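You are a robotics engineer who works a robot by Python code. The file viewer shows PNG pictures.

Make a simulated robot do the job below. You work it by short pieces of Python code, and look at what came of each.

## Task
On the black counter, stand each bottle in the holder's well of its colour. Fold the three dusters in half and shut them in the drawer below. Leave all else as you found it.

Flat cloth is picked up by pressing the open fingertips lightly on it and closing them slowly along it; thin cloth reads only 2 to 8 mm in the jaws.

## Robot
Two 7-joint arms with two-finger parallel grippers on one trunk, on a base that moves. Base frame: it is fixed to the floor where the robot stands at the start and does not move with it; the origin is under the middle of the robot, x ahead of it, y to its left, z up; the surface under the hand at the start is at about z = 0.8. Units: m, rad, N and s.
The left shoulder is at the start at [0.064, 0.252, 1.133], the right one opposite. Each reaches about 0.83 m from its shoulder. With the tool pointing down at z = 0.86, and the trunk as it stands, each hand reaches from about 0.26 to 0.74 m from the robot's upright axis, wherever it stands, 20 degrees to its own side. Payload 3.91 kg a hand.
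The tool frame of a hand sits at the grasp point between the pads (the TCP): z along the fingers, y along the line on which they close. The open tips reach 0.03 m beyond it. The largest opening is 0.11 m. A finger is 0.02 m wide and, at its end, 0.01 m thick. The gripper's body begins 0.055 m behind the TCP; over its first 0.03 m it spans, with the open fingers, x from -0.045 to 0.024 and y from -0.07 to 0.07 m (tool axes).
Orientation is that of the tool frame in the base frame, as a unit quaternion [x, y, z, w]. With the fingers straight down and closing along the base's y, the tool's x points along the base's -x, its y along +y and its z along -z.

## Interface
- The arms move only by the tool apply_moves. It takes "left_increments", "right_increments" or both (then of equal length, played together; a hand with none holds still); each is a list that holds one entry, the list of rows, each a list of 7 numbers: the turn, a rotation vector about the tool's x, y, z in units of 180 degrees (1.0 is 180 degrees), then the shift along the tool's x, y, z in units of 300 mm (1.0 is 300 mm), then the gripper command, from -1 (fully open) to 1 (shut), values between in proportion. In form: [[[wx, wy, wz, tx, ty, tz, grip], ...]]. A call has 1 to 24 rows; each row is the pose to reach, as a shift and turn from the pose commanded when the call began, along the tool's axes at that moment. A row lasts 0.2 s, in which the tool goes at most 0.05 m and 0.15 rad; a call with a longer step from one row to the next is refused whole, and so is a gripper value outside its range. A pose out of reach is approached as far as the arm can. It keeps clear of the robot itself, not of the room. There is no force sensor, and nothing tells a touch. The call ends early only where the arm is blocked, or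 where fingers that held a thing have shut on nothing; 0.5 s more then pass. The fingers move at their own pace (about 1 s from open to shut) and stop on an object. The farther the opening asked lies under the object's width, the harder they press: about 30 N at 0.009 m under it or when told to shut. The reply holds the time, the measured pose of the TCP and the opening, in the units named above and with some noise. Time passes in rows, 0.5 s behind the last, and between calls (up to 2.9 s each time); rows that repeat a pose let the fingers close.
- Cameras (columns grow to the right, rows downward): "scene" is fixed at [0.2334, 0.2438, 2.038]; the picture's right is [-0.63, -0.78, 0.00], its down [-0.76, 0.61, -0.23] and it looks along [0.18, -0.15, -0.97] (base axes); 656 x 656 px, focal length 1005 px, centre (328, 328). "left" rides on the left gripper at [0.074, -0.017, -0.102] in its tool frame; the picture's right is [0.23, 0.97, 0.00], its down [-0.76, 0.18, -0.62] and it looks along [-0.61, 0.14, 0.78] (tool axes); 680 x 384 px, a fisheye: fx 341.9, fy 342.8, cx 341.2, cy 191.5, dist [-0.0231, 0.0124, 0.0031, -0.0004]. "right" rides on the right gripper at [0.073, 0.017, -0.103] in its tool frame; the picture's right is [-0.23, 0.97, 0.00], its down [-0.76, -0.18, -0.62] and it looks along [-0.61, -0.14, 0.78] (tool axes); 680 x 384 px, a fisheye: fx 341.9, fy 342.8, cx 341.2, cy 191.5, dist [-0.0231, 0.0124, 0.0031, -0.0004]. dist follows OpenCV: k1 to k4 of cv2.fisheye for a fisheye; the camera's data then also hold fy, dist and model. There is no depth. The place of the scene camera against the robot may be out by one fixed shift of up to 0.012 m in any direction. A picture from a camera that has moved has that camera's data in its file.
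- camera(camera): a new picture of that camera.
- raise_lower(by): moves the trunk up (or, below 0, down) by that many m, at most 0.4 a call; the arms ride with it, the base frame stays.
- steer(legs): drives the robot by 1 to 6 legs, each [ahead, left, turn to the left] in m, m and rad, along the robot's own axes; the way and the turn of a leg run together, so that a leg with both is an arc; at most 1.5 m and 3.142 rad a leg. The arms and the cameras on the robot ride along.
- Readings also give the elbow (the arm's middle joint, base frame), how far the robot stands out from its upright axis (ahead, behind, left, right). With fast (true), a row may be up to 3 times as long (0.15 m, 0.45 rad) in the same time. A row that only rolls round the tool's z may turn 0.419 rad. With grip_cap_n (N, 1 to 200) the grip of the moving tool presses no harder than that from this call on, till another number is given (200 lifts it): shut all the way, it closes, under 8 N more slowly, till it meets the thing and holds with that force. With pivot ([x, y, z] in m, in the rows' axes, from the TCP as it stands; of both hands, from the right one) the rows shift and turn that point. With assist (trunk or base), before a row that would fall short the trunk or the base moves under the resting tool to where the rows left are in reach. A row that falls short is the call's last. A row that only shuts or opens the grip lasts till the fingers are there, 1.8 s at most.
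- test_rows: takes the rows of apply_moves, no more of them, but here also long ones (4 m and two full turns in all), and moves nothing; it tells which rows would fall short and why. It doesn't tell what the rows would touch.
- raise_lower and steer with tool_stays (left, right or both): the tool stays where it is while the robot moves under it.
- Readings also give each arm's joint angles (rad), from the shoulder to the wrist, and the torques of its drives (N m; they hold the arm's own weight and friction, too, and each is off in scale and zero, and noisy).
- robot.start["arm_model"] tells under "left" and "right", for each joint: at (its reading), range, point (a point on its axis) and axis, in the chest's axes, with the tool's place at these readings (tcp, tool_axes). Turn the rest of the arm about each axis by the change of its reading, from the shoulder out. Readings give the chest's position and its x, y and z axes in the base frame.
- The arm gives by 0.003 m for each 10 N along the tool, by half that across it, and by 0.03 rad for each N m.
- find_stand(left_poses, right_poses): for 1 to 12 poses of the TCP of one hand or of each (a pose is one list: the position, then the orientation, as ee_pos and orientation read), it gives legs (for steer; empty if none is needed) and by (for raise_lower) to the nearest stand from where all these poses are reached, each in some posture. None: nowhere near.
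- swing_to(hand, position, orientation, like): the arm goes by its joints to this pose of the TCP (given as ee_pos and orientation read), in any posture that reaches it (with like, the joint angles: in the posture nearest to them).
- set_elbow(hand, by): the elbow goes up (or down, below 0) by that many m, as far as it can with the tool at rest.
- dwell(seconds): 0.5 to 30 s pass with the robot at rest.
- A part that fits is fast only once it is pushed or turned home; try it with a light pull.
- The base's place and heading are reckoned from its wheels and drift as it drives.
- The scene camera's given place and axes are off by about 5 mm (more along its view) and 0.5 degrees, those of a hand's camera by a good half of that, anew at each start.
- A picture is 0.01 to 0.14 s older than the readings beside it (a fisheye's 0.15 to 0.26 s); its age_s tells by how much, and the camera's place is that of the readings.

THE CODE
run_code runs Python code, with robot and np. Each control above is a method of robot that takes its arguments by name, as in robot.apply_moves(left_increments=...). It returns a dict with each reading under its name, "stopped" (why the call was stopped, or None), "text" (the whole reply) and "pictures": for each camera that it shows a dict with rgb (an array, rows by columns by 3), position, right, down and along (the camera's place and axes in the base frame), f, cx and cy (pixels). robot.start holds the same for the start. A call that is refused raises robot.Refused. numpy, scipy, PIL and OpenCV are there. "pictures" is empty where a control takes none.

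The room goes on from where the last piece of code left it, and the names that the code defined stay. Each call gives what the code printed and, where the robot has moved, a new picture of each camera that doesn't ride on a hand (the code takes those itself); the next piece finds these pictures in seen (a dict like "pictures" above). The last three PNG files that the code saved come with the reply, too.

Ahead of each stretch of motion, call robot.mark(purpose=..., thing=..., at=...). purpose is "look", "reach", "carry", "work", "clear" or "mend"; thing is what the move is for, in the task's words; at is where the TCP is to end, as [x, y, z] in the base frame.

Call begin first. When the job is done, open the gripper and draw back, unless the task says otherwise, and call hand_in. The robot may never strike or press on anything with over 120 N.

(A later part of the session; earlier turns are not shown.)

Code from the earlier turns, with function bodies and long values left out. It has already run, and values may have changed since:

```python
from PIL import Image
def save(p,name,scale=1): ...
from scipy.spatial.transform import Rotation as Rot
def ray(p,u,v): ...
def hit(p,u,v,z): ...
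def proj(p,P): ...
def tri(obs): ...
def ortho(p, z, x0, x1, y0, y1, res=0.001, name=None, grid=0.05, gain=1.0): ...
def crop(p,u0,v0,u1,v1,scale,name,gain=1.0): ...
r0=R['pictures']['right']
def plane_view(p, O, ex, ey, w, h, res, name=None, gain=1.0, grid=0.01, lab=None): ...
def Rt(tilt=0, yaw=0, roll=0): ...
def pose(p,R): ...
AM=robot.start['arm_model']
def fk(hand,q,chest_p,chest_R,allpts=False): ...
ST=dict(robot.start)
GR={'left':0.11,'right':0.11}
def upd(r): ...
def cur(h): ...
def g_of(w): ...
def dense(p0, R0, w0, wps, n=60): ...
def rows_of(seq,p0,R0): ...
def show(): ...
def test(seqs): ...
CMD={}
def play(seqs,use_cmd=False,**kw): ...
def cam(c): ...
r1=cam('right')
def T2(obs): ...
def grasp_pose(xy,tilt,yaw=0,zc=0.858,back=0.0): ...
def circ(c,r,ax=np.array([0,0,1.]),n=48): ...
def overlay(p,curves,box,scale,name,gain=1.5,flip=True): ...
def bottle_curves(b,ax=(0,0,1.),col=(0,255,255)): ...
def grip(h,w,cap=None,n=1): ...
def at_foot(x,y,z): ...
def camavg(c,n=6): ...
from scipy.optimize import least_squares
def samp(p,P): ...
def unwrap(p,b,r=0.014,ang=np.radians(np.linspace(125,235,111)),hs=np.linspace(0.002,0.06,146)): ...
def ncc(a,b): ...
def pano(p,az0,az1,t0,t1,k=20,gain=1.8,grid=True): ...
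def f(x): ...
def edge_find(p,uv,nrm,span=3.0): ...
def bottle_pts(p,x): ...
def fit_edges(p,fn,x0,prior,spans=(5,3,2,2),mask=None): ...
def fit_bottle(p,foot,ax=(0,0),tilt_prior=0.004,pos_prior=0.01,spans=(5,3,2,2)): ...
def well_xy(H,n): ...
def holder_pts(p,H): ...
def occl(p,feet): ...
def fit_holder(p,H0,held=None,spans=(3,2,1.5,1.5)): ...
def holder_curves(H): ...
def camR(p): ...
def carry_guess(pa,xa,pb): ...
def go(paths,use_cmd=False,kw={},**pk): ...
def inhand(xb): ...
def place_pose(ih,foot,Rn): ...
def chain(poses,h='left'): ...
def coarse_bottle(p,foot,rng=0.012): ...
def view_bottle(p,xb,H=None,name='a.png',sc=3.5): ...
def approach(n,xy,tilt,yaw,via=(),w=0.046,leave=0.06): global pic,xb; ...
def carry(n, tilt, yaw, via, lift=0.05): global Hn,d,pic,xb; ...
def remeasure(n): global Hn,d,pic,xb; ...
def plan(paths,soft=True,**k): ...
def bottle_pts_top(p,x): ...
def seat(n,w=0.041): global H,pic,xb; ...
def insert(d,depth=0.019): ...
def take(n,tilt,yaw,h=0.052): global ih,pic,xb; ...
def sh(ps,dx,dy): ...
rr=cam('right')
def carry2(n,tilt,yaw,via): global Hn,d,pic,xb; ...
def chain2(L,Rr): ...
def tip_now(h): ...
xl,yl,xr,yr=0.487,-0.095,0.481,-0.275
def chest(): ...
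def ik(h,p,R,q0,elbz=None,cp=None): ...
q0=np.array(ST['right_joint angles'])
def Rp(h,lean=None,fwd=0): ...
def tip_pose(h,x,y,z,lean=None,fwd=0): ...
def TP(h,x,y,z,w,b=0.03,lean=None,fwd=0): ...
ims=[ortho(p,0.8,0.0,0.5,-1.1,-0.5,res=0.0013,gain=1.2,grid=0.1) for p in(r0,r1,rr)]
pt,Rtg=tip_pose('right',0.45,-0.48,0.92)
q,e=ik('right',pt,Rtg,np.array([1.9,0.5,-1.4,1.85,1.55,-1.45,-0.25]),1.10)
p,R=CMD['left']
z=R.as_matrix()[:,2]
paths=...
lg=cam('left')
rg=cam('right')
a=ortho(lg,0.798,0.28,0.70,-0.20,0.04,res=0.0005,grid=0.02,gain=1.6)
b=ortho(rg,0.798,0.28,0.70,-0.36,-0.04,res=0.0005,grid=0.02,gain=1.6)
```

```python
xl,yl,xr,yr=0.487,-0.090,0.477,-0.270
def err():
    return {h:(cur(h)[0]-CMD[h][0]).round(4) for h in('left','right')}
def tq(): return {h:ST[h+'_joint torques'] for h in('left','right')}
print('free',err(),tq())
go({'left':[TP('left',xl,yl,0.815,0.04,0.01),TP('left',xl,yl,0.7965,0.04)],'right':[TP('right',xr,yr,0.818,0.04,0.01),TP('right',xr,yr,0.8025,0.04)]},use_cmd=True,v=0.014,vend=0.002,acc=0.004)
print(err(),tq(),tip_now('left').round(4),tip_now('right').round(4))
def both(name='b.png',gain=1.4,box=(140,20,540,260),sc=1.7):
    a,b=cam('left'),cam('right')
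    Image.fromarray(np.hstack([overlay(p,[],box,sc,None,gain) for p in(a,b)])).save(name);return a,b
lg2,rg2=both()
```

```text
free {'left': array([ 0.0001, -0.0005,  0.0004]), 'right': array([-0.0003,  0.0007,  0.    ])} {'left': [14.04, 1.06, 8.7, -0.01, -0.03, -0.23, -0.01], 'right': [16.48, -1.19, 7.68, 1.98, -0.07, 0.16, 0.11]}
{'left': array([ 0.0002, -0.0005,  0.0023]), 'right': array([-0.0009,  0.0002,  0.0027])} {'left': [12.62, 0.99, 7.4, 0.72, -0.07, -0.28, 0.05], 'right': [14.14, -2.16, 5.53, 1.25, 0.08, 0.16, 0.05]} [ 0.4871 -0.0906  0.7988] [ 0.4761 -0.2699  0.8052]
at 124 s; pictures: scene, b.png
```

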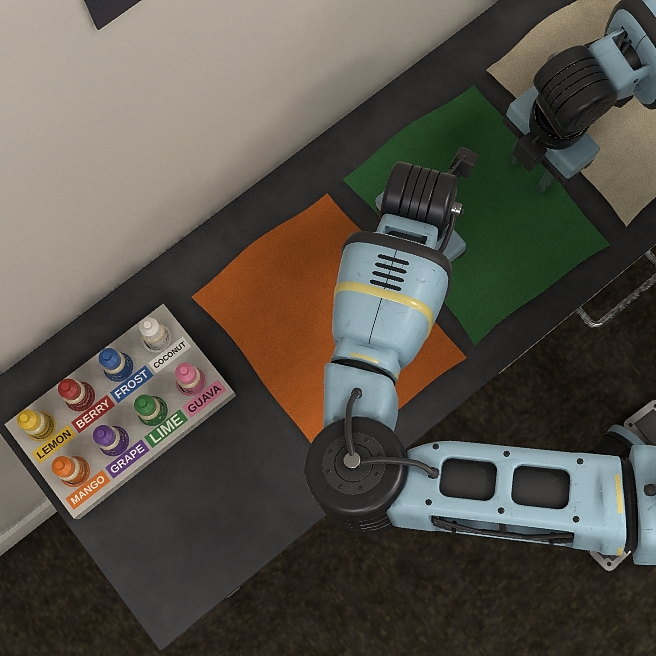

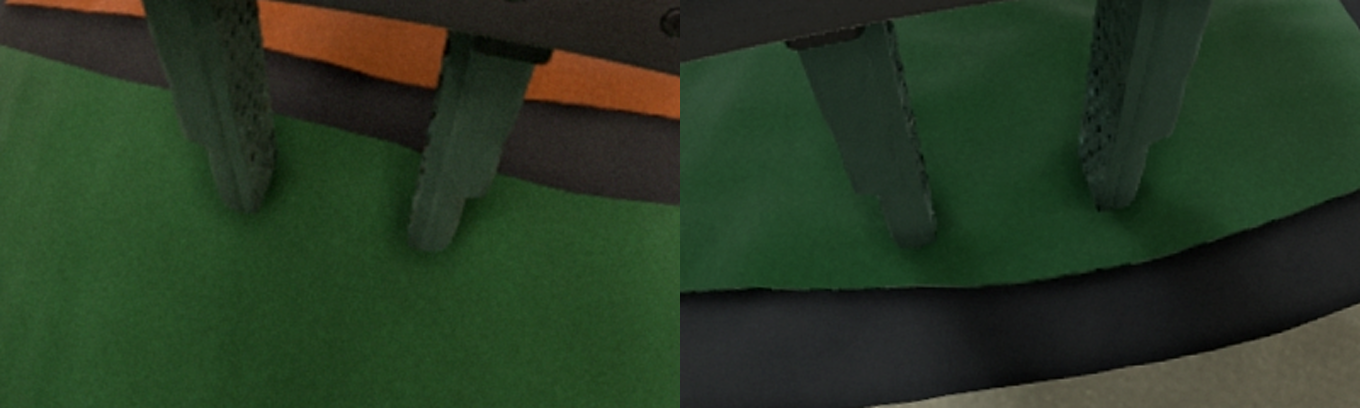

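```python
def pinch(ws=(0.035,0.030,0.025,0.020,0.015,0.008,0.0),hands=('left','right'),**kw):
    return play({h:[CMD[h]+(w,) for w in ws] for h in hands},use_cmd=True,**kw)
robot.mark(purpose='work',thing='green duster',at=[float(v) for v in CMD['left'][0]])
r=pinch();print(ST['t'],ST['left_grip_width'],ST['right_grip_width'],err() if CMD else None)
lg3,rg3=both()
```

```text
131.1 0.0024 0.0084 {'left': array([-0.0002, -0.0009,  0.0023]), 'right': array([-0.0009,  0.0007,  0.0028])}
at 131 s; pictures: scene, b.png
```

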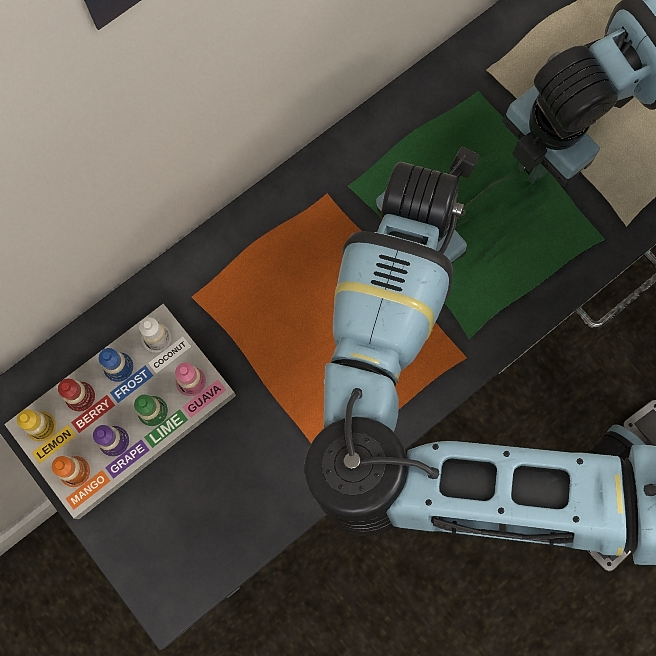

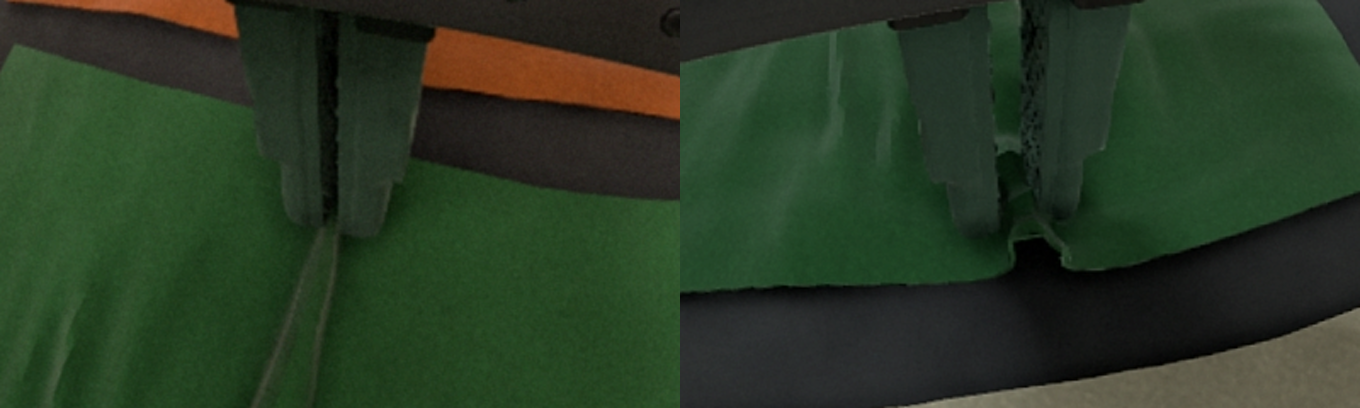

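```python
show();print(GR,list(CMD))
zl,zr=0.7988,0.8052   # touch heights of the two hands
def pair(dx,h,dy=0.0,w=0.0,b=0.03,fwd=0,sq=0.0):
    return TP('left',xl+dx,yl+dy-sq,zl+h,w,b,fwd=fwd),TP('right',xr+dx,yr+dy+sq,zr+h,w,b,fwd=fwd)
def go2(prs,**k): return go({'left':[p[0] for p in prs],'right':[p[1] for p in prs]},use_cmd=True,**k)
robot.mark(purpose='work',thing='green duster',at=[float(v) for v in pair(0.045,0.145)[0][0]])
r=go2([pair(0.0,0.03),pair(0.03,0.11),pair(0.045,0.145)],v=0.022,acc=0.005,vend=0.004,v0=0.003);show()
lg4,rg4=both(box=(0,0,680,384),sc=1.0,gain=1.5)
```

```text
left [ 0.4868 -0.0872  0.8298] z [ 0.004 -0.123 -0.992] y [-1.     0.003 -0.004] w 0.0024 q [1.758, 0.864, -1.538, 1.834, -1.731, 1.335, -0.602] elb [0.2941, 0.173, 1.065]
right [ 0.4761 -0.2709  0.8358] z [ 0.005  0.054 -0.999] y [-1.    -0.008 -0.006] w 0.0084 q [1.777, 0.124, -1.552, 1.494, 1.312, -1.482, -0.208] elb [0.3871, -0.5759, 1.0442]
t 131.1 base [-0.0021, -0.3142, 0.004] chest [0.046, -0.3123, 1.141] stopped None
{'left': 0.0, 'right': 0.0} ['left', 'right']
left [ 0.5314 -0.0868  0.9752] z [ 0.006 -0.124 -0.992] y [-1.     0.001 -0.006] w 0.0024 q [2.004, 0.798, -1.421, 1.703, -1.511, 1.593, -0.665] elb [0.3179, 0.157, 1.1259]
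right [ 0.5211 -0.2713  0.9808] z [ 0.003  0.057 -0.998] y [-1.    -0.011 -0.003] w 0.0024 q [1.997, 0.079, -1.384, 1.347, 1.497, -1.682, -0.323] elb [0.398, -0.5612, 1.1219]
t 134.0 base [-0.0021, -0.3142, 0.004] chest [0.0466, -0.3123, 1.1415] stopped None
at 134 s; pictures: scene, b.png
```

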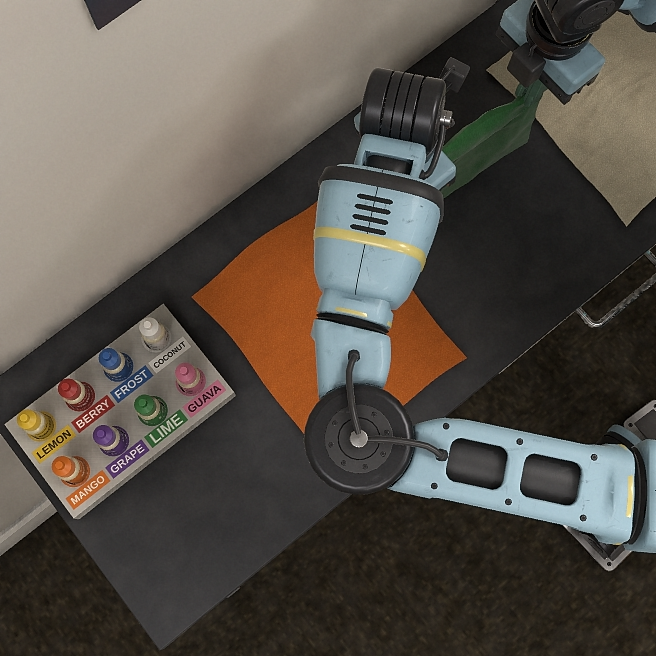

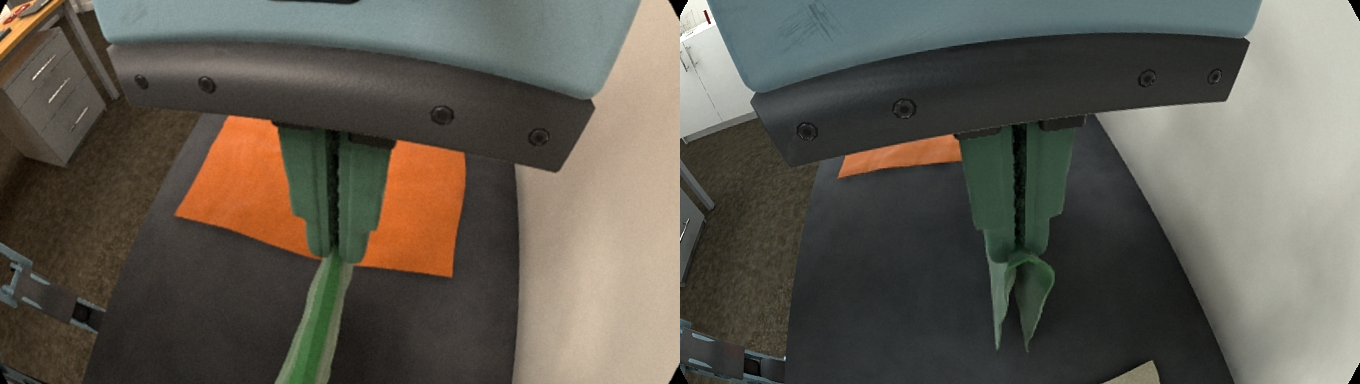

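```python
p=cur('right')[0]
a=plane_view(rg4,np.array([p[0]-0.08,-0.292,0.98]),[1,0,0],[0,0,-1],0.16,0.19,0.00025,gain=2.0,grid=0.01)
b=overlay(rg4,[],(280,0,400,190),4,None,2.0)
Image.fromarray(np.hstack([a,b[:a.shape[0]]])).save('a.png');print(tip_now('right'))
crop(cam('scene'),420,50,580,210,5,'b.png',1.6)
```

```text
[ 0.5211752  -0.26960362  0.95028296]
at 136 s; pictures: a.png, b.png
```

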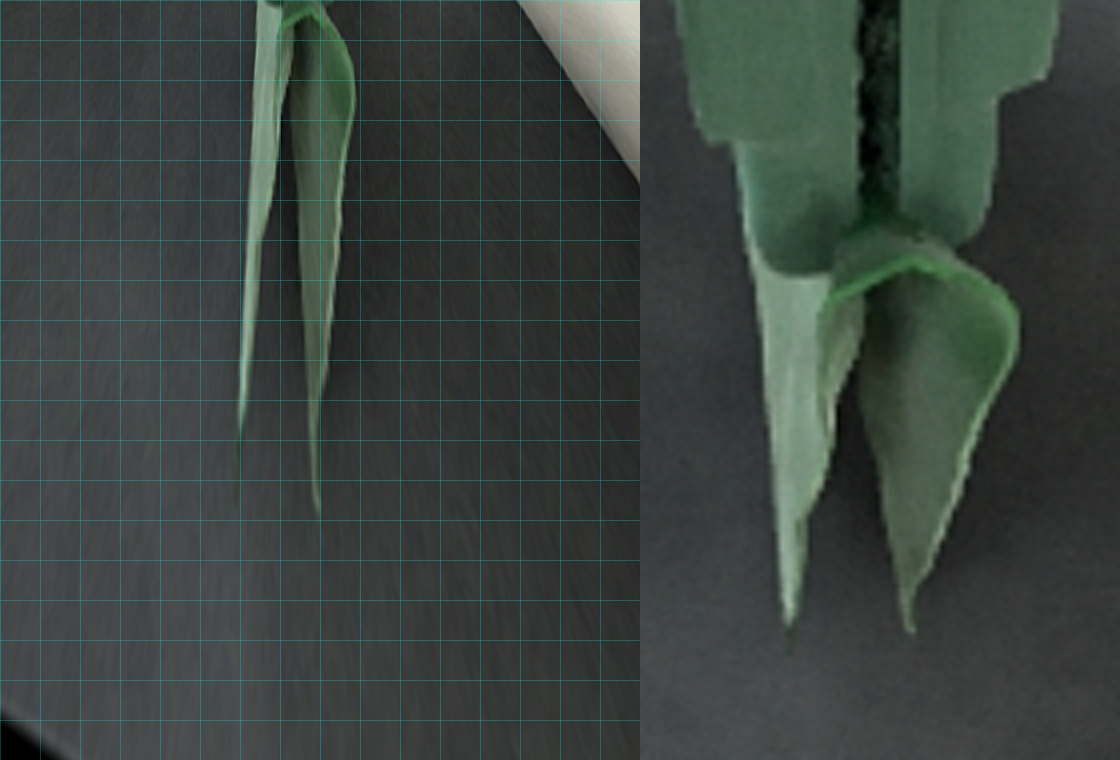

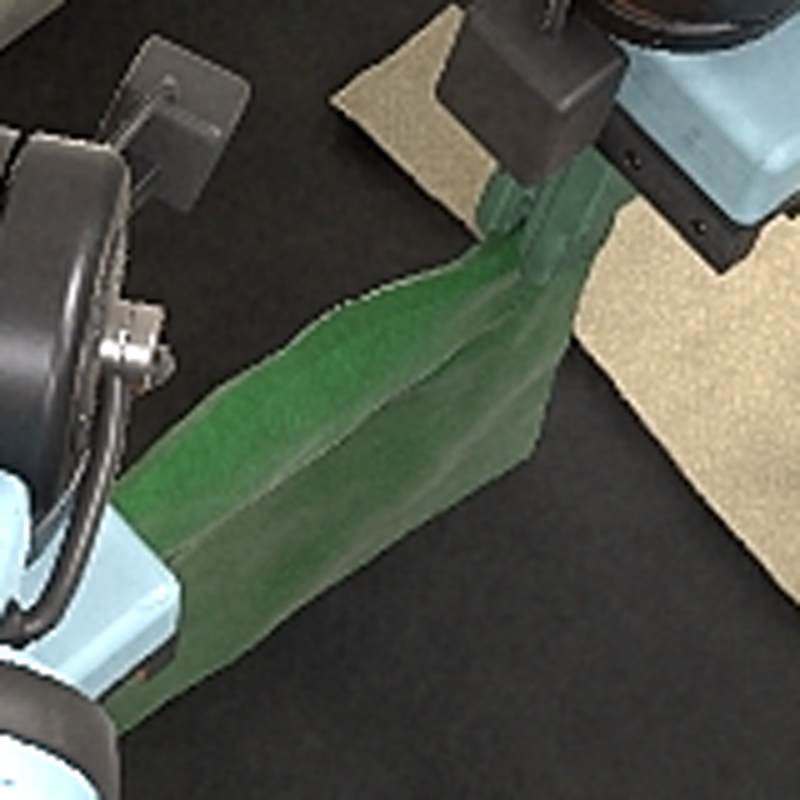

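```python
robot.mark(purpose='work',thing='green duster',at=[float(v) for v in pair(-0.118,0.008)[0][0]])
r=go2([pair(0.022,0.128,b=0.015),pair(-0.022,0.095,b=0.02,fwd=2),pair(-0.08,0.04,b=0.02,fwd=6),pair(-0.118,0.008,fwd=8)],v=0.018,acc=0.004,vend=0.004,v0=0.004);show()
lg5,rg5=both(box=(0,0,680,384),sc=1.0,gain=1.5)
ortho(cam('scene'),0.8,0.28,0.62,-0.38,-0.02,res=0.0004,name='a.png',gain=1.5)
```

```text
left [ 0.3654 -0.0864  0.8381] z [ 0.133 -0.123 -0.983] y [-0.991  0.003 -0.135] w 0.0024 q [1.698, 1.098, -1.599, 2.377, -2.023, 1.3, -0.26] elb [0.232, 0.222, 1.0711]
right [ 0.3545 -0.2715  0.8437] z [ 0.134  0.05  -0.99 ] y [-0.991 -0.005 -0.134] w 0.0024 q [1.758, 0.152, -1.635, 1.986, 1.124, -1.574, 0.26] elb [0.3838, -0.585, 1.0349]
t 138.8 base [-0.0021, -0.3142, 0.004] chest [0.0467, -0.3122, 1.141] stopped None
at 139 s; pictures: scene, b.png, a.png
```

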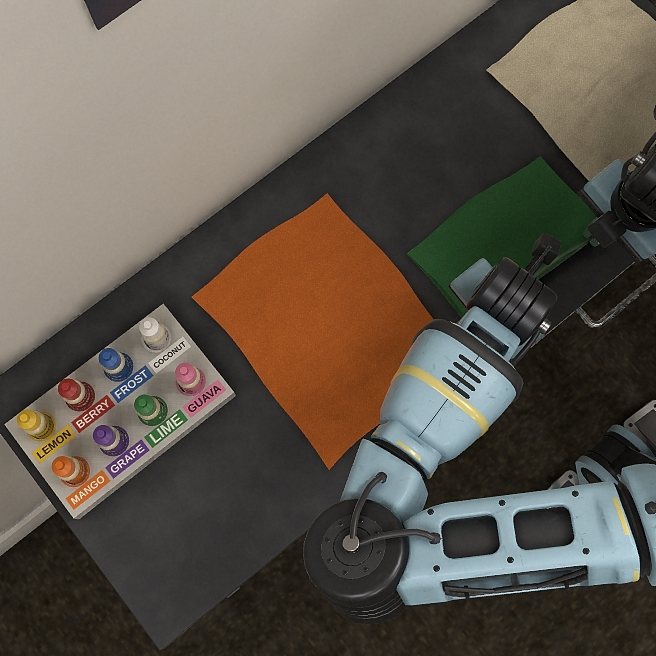

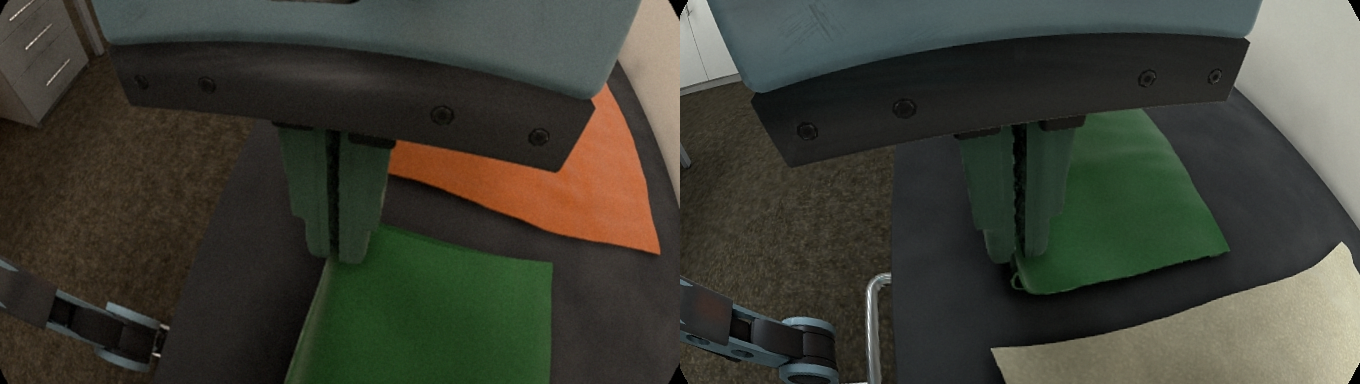

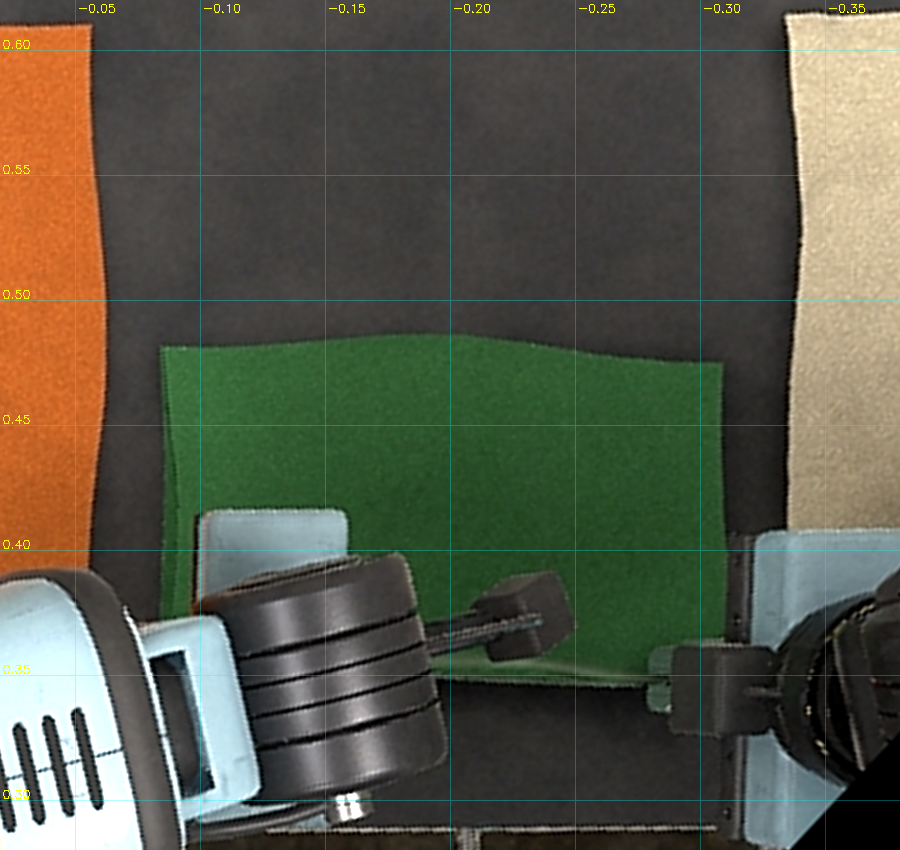

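```python
robot.mark(purpose='clear',thing='green duster',at=[float(v) for v in pair(-0.125,0.04)[0][0]])
sq={h:[] for h in('left','right')}
for dx,hh,w in((-0.120,0.008,0.012),(-0.124,0.009,0.022),(-0.127,0.012,0.03)):
    a,b=pair(dx,hh,w=w,fwd=8);sq['left'].append(a[:3]);sq['right'].append(b[:3])
play(sq,use_cmd=True);print(ST['t'],ST['left_grip_width'],ST['right_grip_width'])
lg6,rg6=both('c.png')
up=pair(-0.125,0.05,w=0.04,fwd=6)
xl,yl,xr,yr=0.485,-0.346,0.480,-0.523
robot.mark(purpose='reach',thing='beige duster',at=[float(v) for v in tip_pose('left',xl,yl,0.8)[0]])
go2([up,pair(-0.02,0.07,dy=0.04,w=0.04,b=0.05),pair(0,0.04,w=0.04)],vend=0.003);show()
lb=cam('left');rb=cam('right');sb=cam('scene')
a=ortho(lb,0.797,0.28,0.70,-0.45,-0.21,res=0.0005,grid=0.02,gain=1.3);b=ortho(rb,0.8066,0.28,0.70,-0.60,-0.32,res=0.0005,grid=0.02,gain=1.3)
Image.fromarray(np.hstack([a,b])).save('a.png')
ortho(sb,0.8,0.28,0.62,-0.38,-0.02,res=0.0004,name='b.png',gain=1.5)
```

```text
139.9 0.0304 0.0304
left [ 0.4851 -0.3427  0.8701] z [ 0.    -0.121 -0.993] y [-1.  0.  0.] w 0.0396 q [1.833, 0.192, -1.518, 1.55, -1.752, 1.459, -0.22] elb [0.39, -0.0261, 1.0632]
right [ 0.4807 -0.5246  0.876 ] z [ 0.005  0.051 -0.999] y [-1.    -0.01  -0.006] w 0.0404 q [1.824, 0.829, -1.489, 1.902, 1.421, -1.494, -0.513] elb [0.3061, -0.789, 1.08]
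t 142.6 base [-0.0021, -0.3142, 0.004] chest [0.047, -0.3121, 1.1407] stopped None
at 143 s; pictures: scene, c.png, a.png, b.png
```

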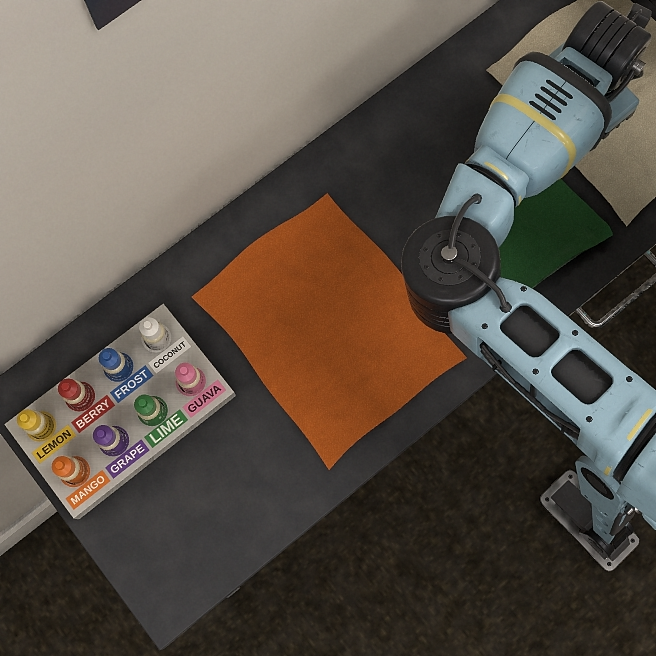

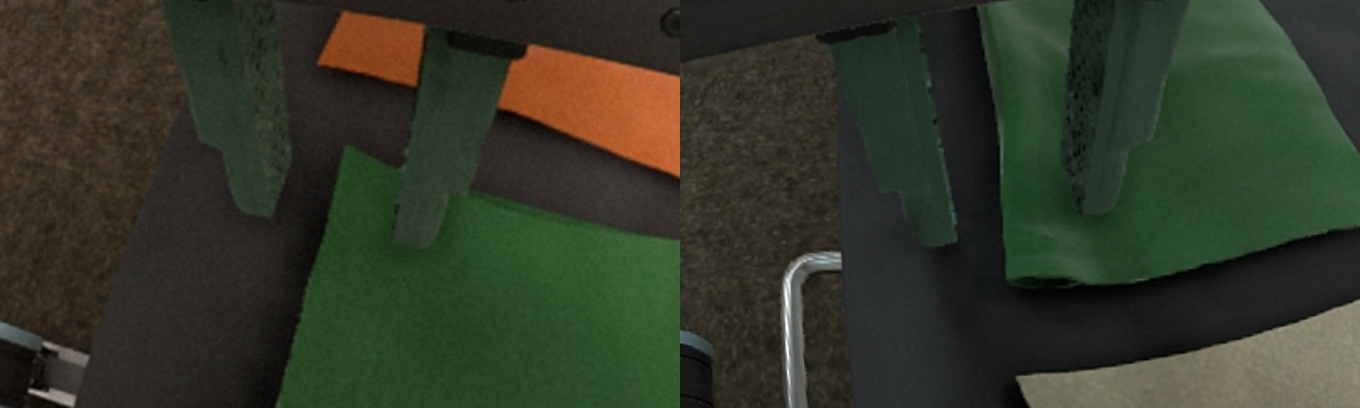

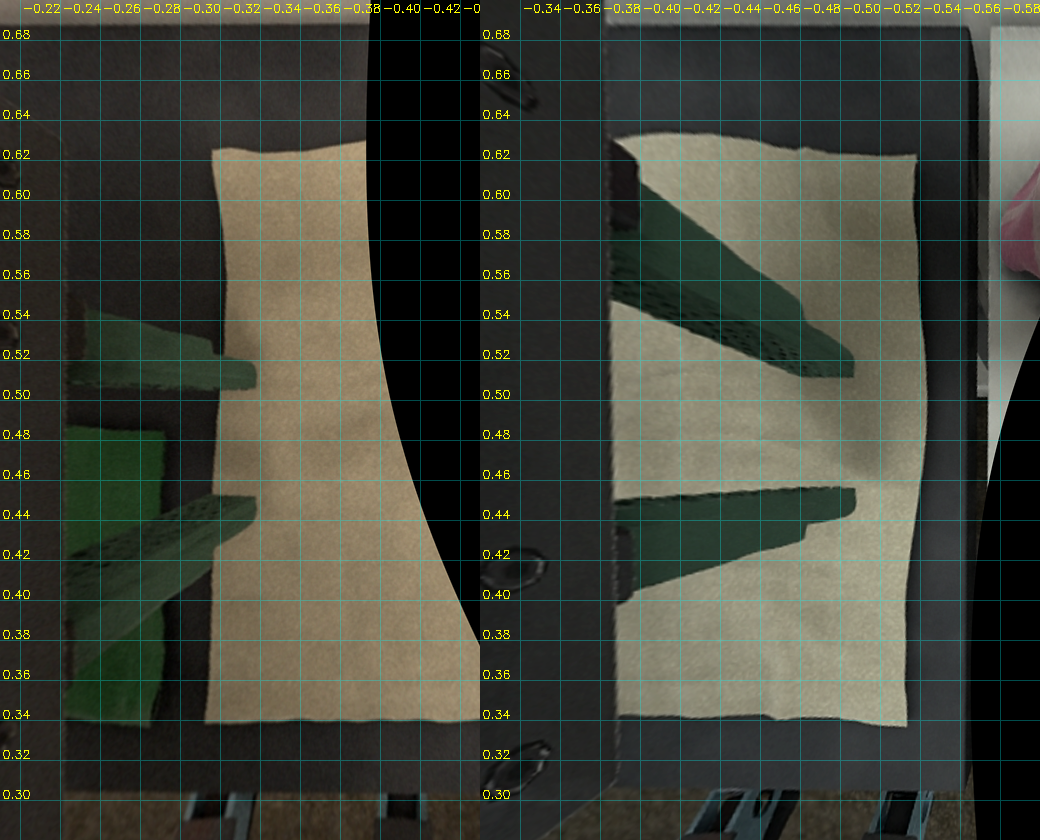

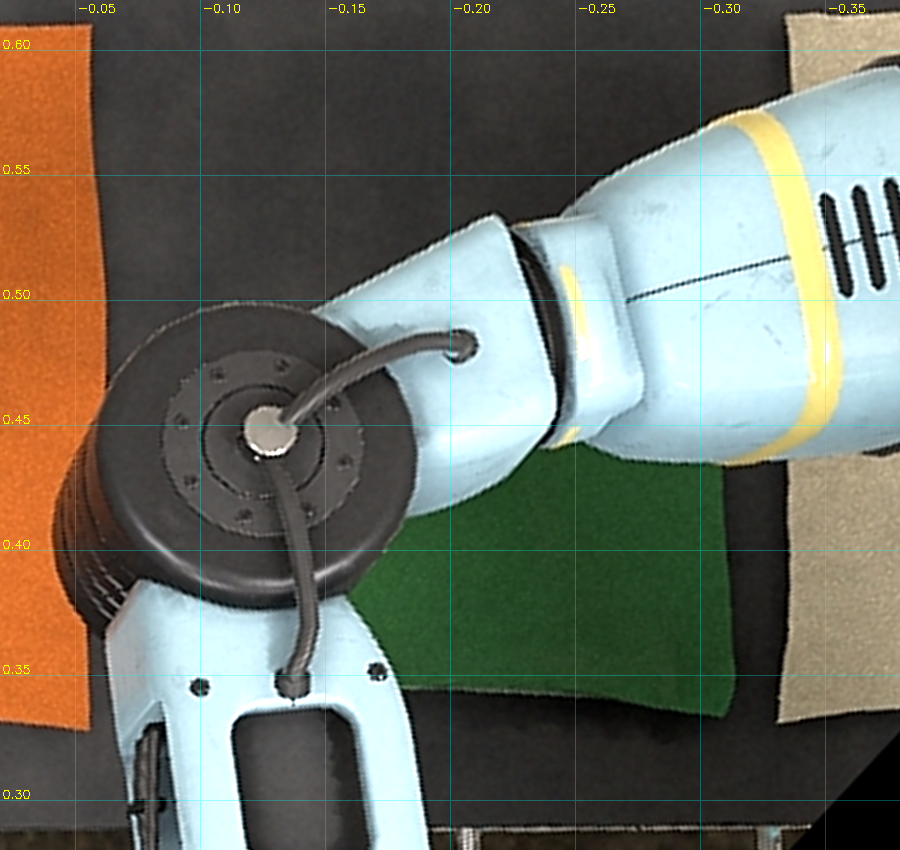

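```python
xl,yl,xr,yr=0.482,-0.343,0.481,-0.521
def land(zL,zR,w=0.04):
    global zl,zr
    go({'left':[TP('left',xl,yl,zL+0.018,w,0.01),TP('left',xl,yl,zL,w)],'right':[TP('right',xr,yr,zR+0.016,w,0.01),TP('right',xr,yr,zR,w)]},use_cmd=True,v=0.014,vend=0.002,acc=0.004)
    e=err();zl,zr=tip_now('left')[2],tip_now('right')[2];print(e,round(zl,4),round(zr,4),tq());return e
print(tq())
e=land(0.7975,0.8035)
if all(0.0012<e[h][2]<0.005 for h in e):
    robot.mark(purpose='work',thing='beige duster',at=[float(v) for v in CMD['left'][0]])
    t0=ST['t'];r=pinch((0.0,),grip_cap_n=40);print(ST['t']-t0,ST['left_grip_width'],ST['right_grip_width'],err() if CMD else None)
a,b=both()
```

```text
{'left': [17.04, -0.22, 8.31, 0.88, -0.16, -0.26, 0.11], 'right': [14.46, 0.8, 7.5, 1.48, -0.06, 0.11, 0.07]}
{'left': array([-0.0003, -0.0002,  0.0013]), 'right': array([0.0011, 0.0004, 0.0016])} 0.7988 0.8051 {'left': [15.64, -1.76, 7.45, 0.73, -0.03, -0.1, 0.06], 'right': [12.1, 1.15, 6.43, 1.19, -0.06, 0.44, 0.06]}
5.200000000000017 0.0024 0.0048 {'left': array([-0.0004, -0.0007,  0.0013]), 'right': array([0.0011, 0.001 , 0.0017])}
at 149 s; pictures: scene, b.png
```

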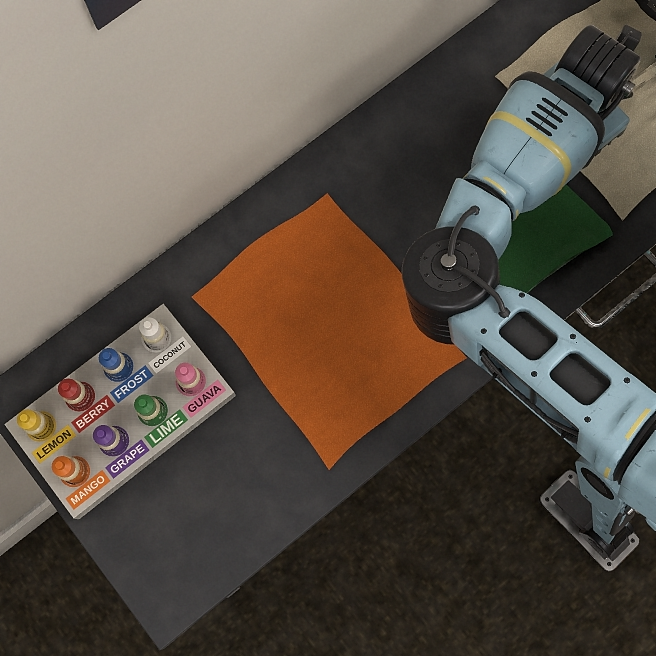

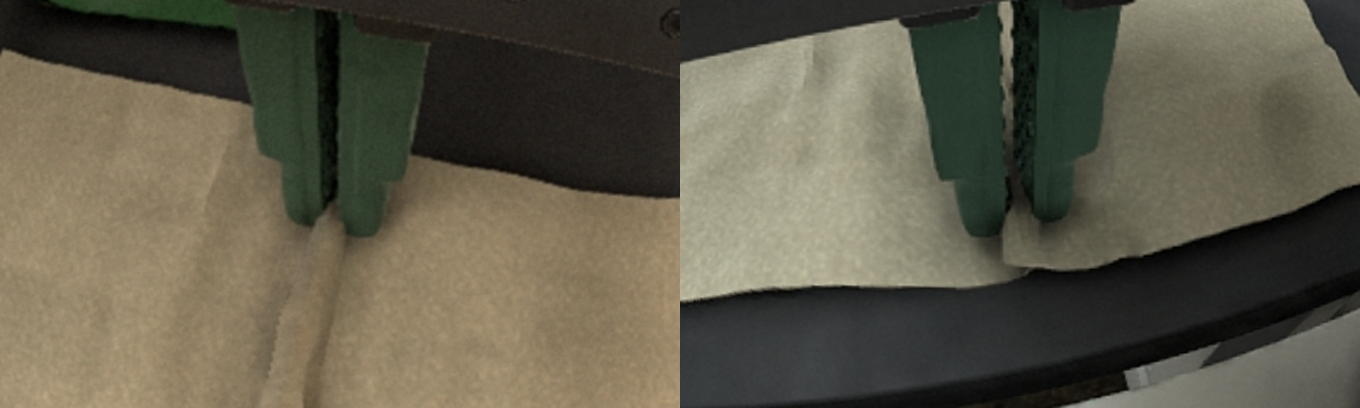

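```python
robot.mark(purpose='work',thing='beige duster',at=[float(v) for v in pair(0.045,0.145)[0][0]])
r=go2([pair(0.0,0.03),pair(0.03,0.11),pair(0.045,0.145)],v=0.022,acc=0.005,vend=0.004,v0=0.003);print(ST['left_grip_width'],ST['right_grip_width'])
a,b=both(box=(0,0,680,384),sc=1.0,gain=1.3)
overlay(b,[],(260,0,420,190),4,'a.png',1.5);
```

```text
0.0024 0.0024
at 152 s; pictures: scene, b.png, a.png
```

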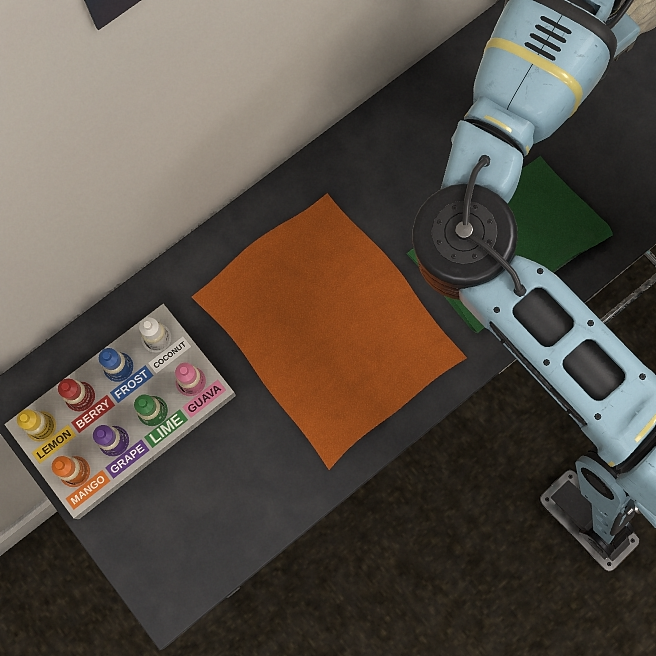

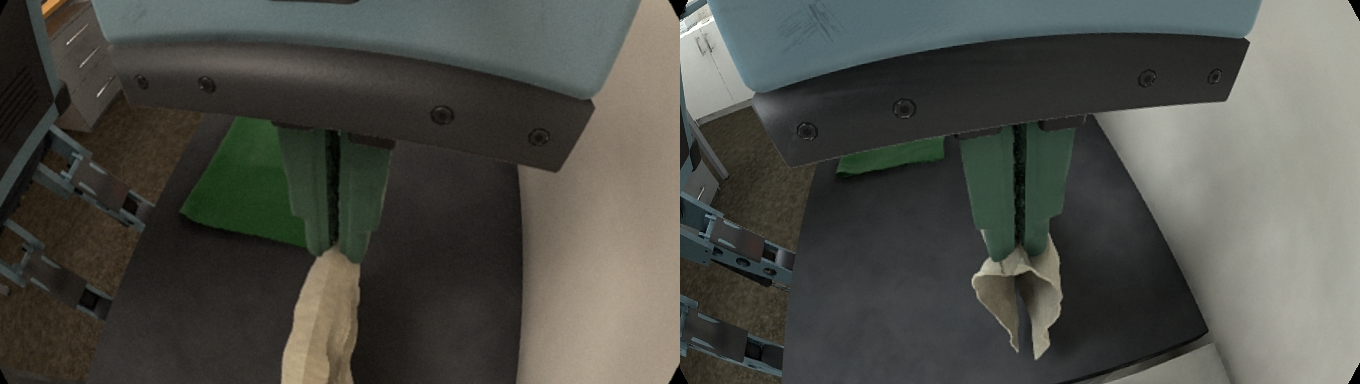

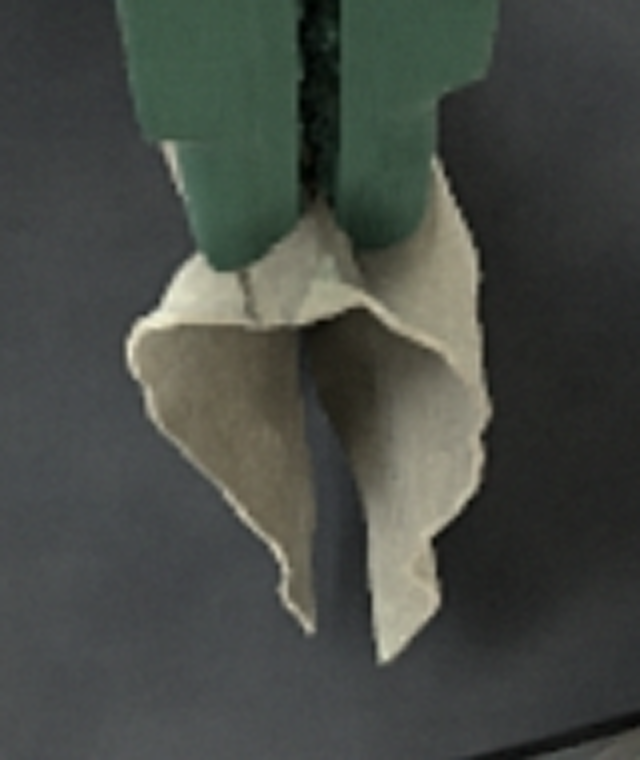

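```python
robot.mark(purpose='work',thing='beige duster',at=[float(v) for v in pair(-0.118,0.008)[0][0]])
r=go2([pair(0.022,0.128,b=0.015),pair(-0.022,0.095,b=0.02,fwd=2),pair(-0.08,0.04,b=0.02,fwd=6),pair(-0.118,0.008,fwd=8)],v=0.018,acc=0.004,vend=0.004,v0=0.004);show()
a,b=both(box=(0,0,680,384),sc=1.0,gain=1.3)
Image.fromarray(np.hstack([ortho(a,0.80,0.28,0.56,-0.42,-0.24,res=0.0004,grid=0.02,gain=1.3),ortho(b,0.808,0.28,0.56,-0.58,-0.38,res=0.0004,grid=0.02,gain=1.3)])).save('a.png')
```

```text
left [ 0.3597 -0.3399  0.8377] z [ 0.136 -0.123 -0.983] y [-0.991  0.    -0.137] w 0.0024 q [1.773, 0.234, -1.667, 2.039, -2.046, 1.466, 0.251] elb [0.382, -0.0119, 1.04]
right [ 0.3594 -0.5217  0.8433] z [ 0.137  0.055 -0.989] y [-0.991 -0.003 -0.137] w 0.0024 q [1.693, 1.005, -1.576, 2.4, 1.091, -1.431, -0.159] elb [0.2551, -0.8291, 1.061]
t 156.0 base [-0.0021, -0.3142, 0.004] chest [0.0467, -0.3122, 1.1407] stopped None
at 156 s; pictures: scene, b.png, a.png
```

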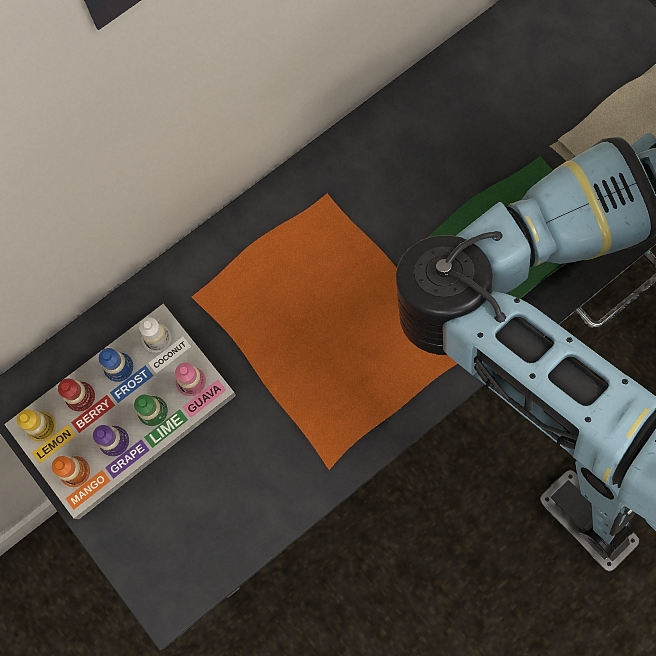

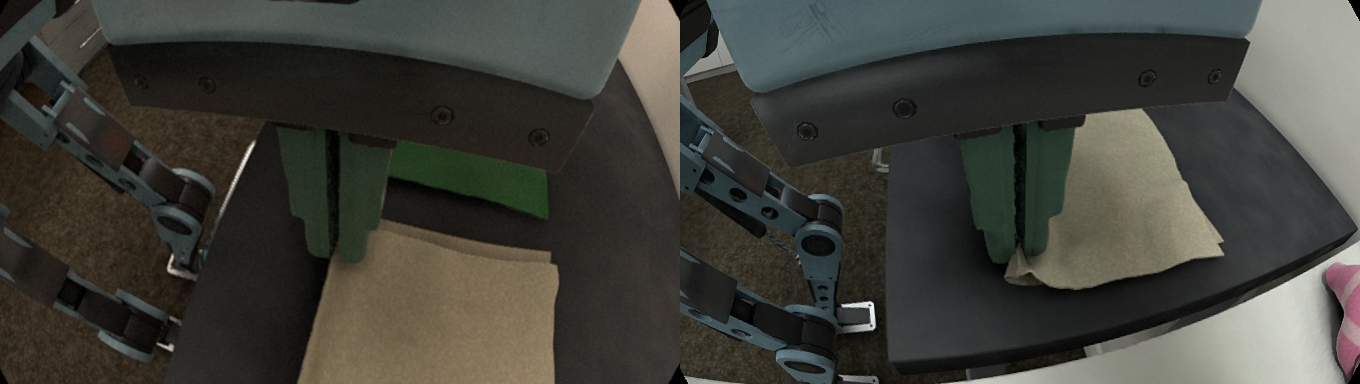

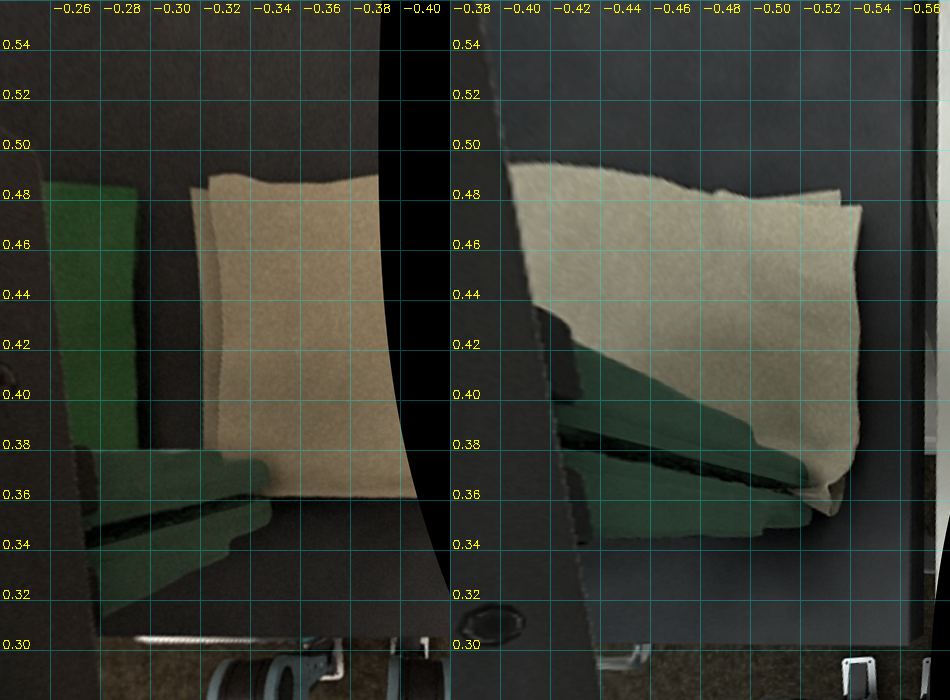

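```python
def release(dx0,h0,fwd,thing,dy=0.0):
    robot.mark(purpose='clear',thing=thing,at=[float(v) for v in pair(dx0-0.007,h0+0.04,dy)[0][0]])
    sq={h:[] for h in('left','right')}
    for dx,hh,w in((-0.002,0.0,0.012),(-0.006,0.001,0.022),(-0.009,0.004,0.03)):
        a,b=pair(dx0+dx,h0+hh,dy,w=w,fwd=fwd);sq['left'].append(a[:3]);sq['right'].append(b[:3])
    play(sq,use_cmd=True,grip_cap_n=200);print('open',ST['left_grip_width'],ST['right_grip_width'])
    assert min(ST['left_grip_width'],ST['right_grip_width'])>0.02
release(-0.118,0.008,8,'beige duster')
go2([pair(-0.125,0.045,w=0.04,fwd=6,b=0.02),pair(-0.06,0.075,dy=0.06,w=0.04,fwd=2)],soft=False,vend=0.012)
a,b=both('c.png',box=(0,0,680,384),sc=1.0,gain=1.3);lbf,rbf=a,b
robot.mark(purpose='reach',thing='orange duster',at=[float(v) for v in tip_pose('left',0.485,0.155,0.8)[0]])
r=upd(robot.steer(legs=[[0.0,0.25,0.0]]));print(r['stopped'],ST['robot x, y, heading']);assert not r['stopped']
CMD.update({h:cur(h) for h in('left','right')})
xl,yl,xr,yr=0.484,0.156,0.481,-0.024
go2([pair(-0.005,0.062,dy=-0.02,w=0.04,b=0.03),pair(0,0.04,w=0.04)],vend=0.003);show()
lo=cam('left');ro=cam('right');so=cam('scene')
a=ortho(lo,0.797,0.28,0.70,0.04,0.28,res=0.0005,grid=0.02,gain=1.3);b=ortho(ro,0.8066,0.28,0.70,-0.10,0.18,res=0.0005,grid=0.02,gain=1.3)
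Image.fromarray(np.hstack([a,b])).save('a.png')
```

```text
open 0.0304 0.0304
None [-0.0008, -0.0612, 0.004]
left [0.484  0.1593 0.8699] z [ 0.003 -0.124 -0.992] y [-1.    -0.    -0.003] w 0.0404 q [1.806, 0.873, -1.492, 1.881, -1.684, 1.412, -0.571] elb [0.2949, 0.426, 1.08]
right [ 0.4808 -0.0247  0.8757] z [ 0.007  0.049 -0.999] y [-1.     0.    -0.007] w 0.04 q [1.833, 0.141, -1.508, 1.527, 1.363, -1.541, -0.194] elb [0.392, -0.3301, 1.0648]
t 164.1 base [-0.0008, -0.0608, 0.004] chest [0.0468, -0.0616, 1.1423] stopped None
at 164 s; pictures: scene, c.png, a.png
```

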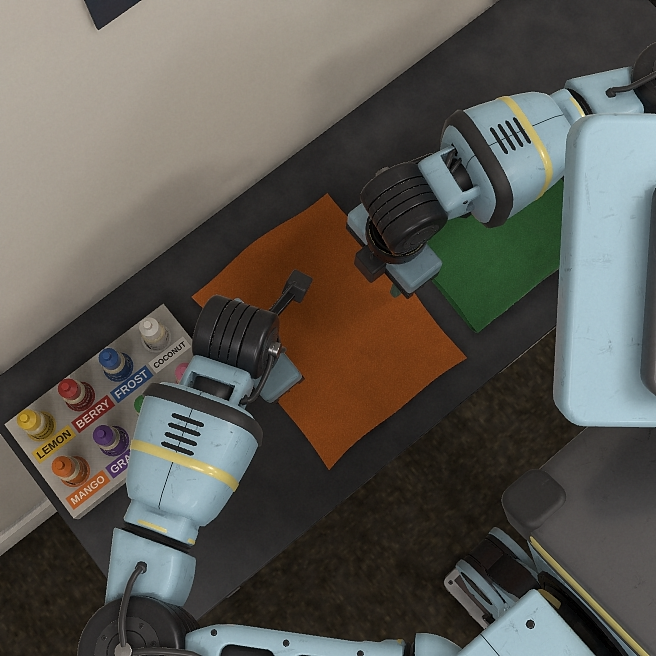

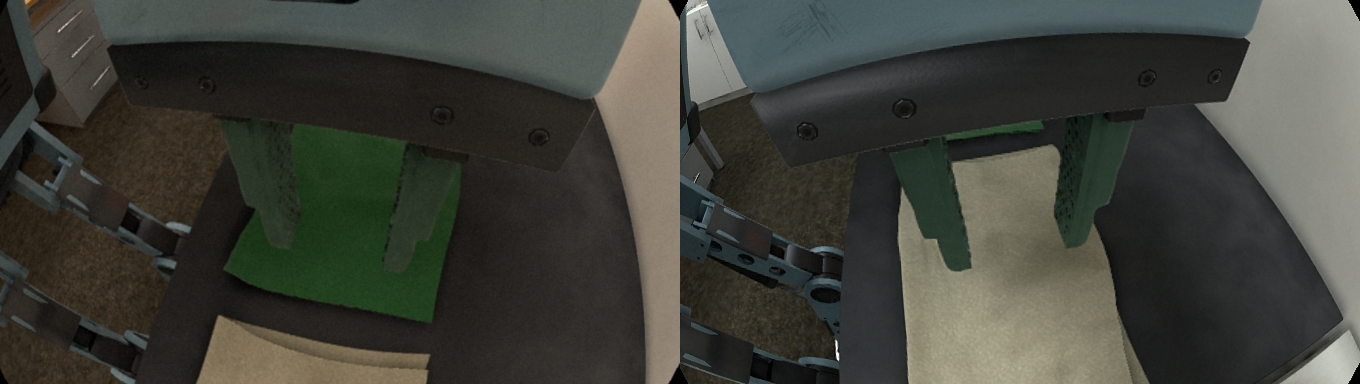

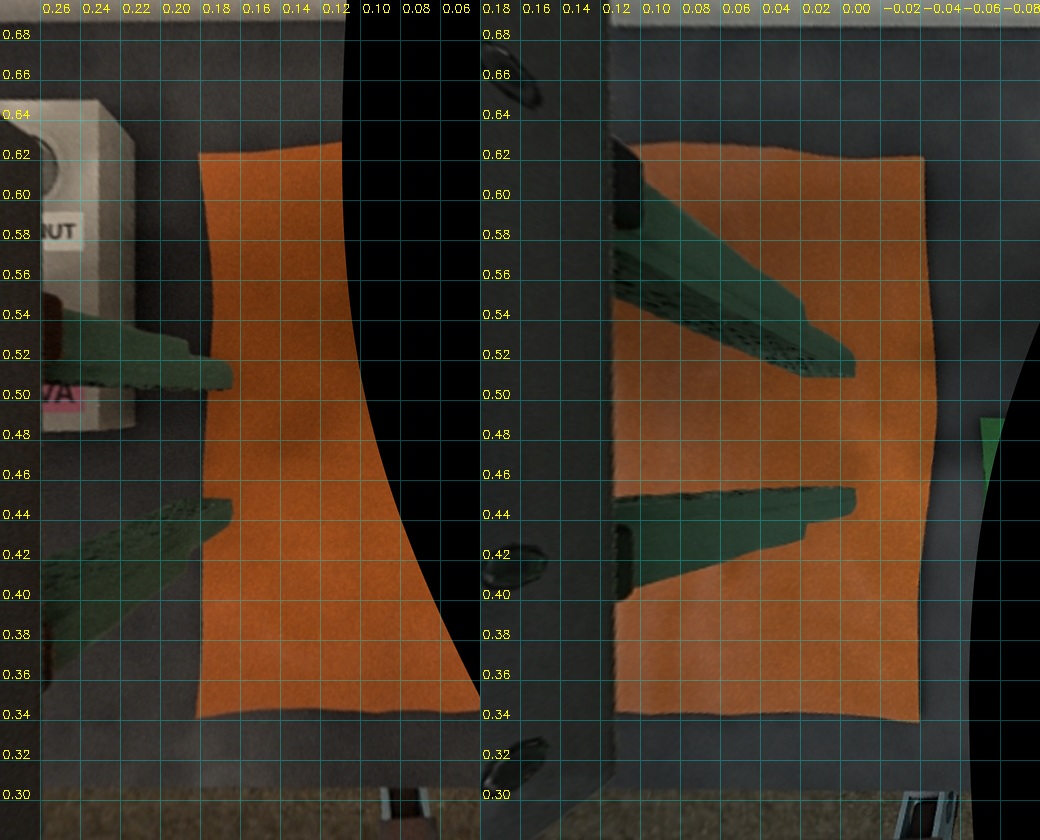

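```python
xl,yl,xr,yr=0.4835,0.155,0.4815,-0.025
e=land(0.797,0.803)
if all(0.0010<e[h][2]<0.005 for h in e):
    robot.mark(purpose='work',thing='orange duster',at=[float(v) for v in CMD['left'][0]])
    t0=ST['t'];r=pinch((0.0,),grip_cap_n=40);print(ST['t']-t0,ST['left_grip_width'],ST['right_grip_width'],err() if CMD else None)
a,b=both()
```

```text
{'left': array([ 0.0005, -0.0005,  0.0018]), 'right': array([-0.0001,  0.0006,  0.0021])} 0.7988 0.8051 {'left': [13.28, 0.82, 6.96, 1.17, 0.19, -0.24, -0.02], 'right': [15.15, -2.23, 6.15, 1.68, 0.05, 0.15, 0.08]}
5.199999999999989 0.0024 0.0048 {'left': array([ 0.0001, -0.001 ,  0.0019]), 'right': array([0.0003, 0.0009, 0.0031])}
at 171 s; pictures: scene, b.png
```

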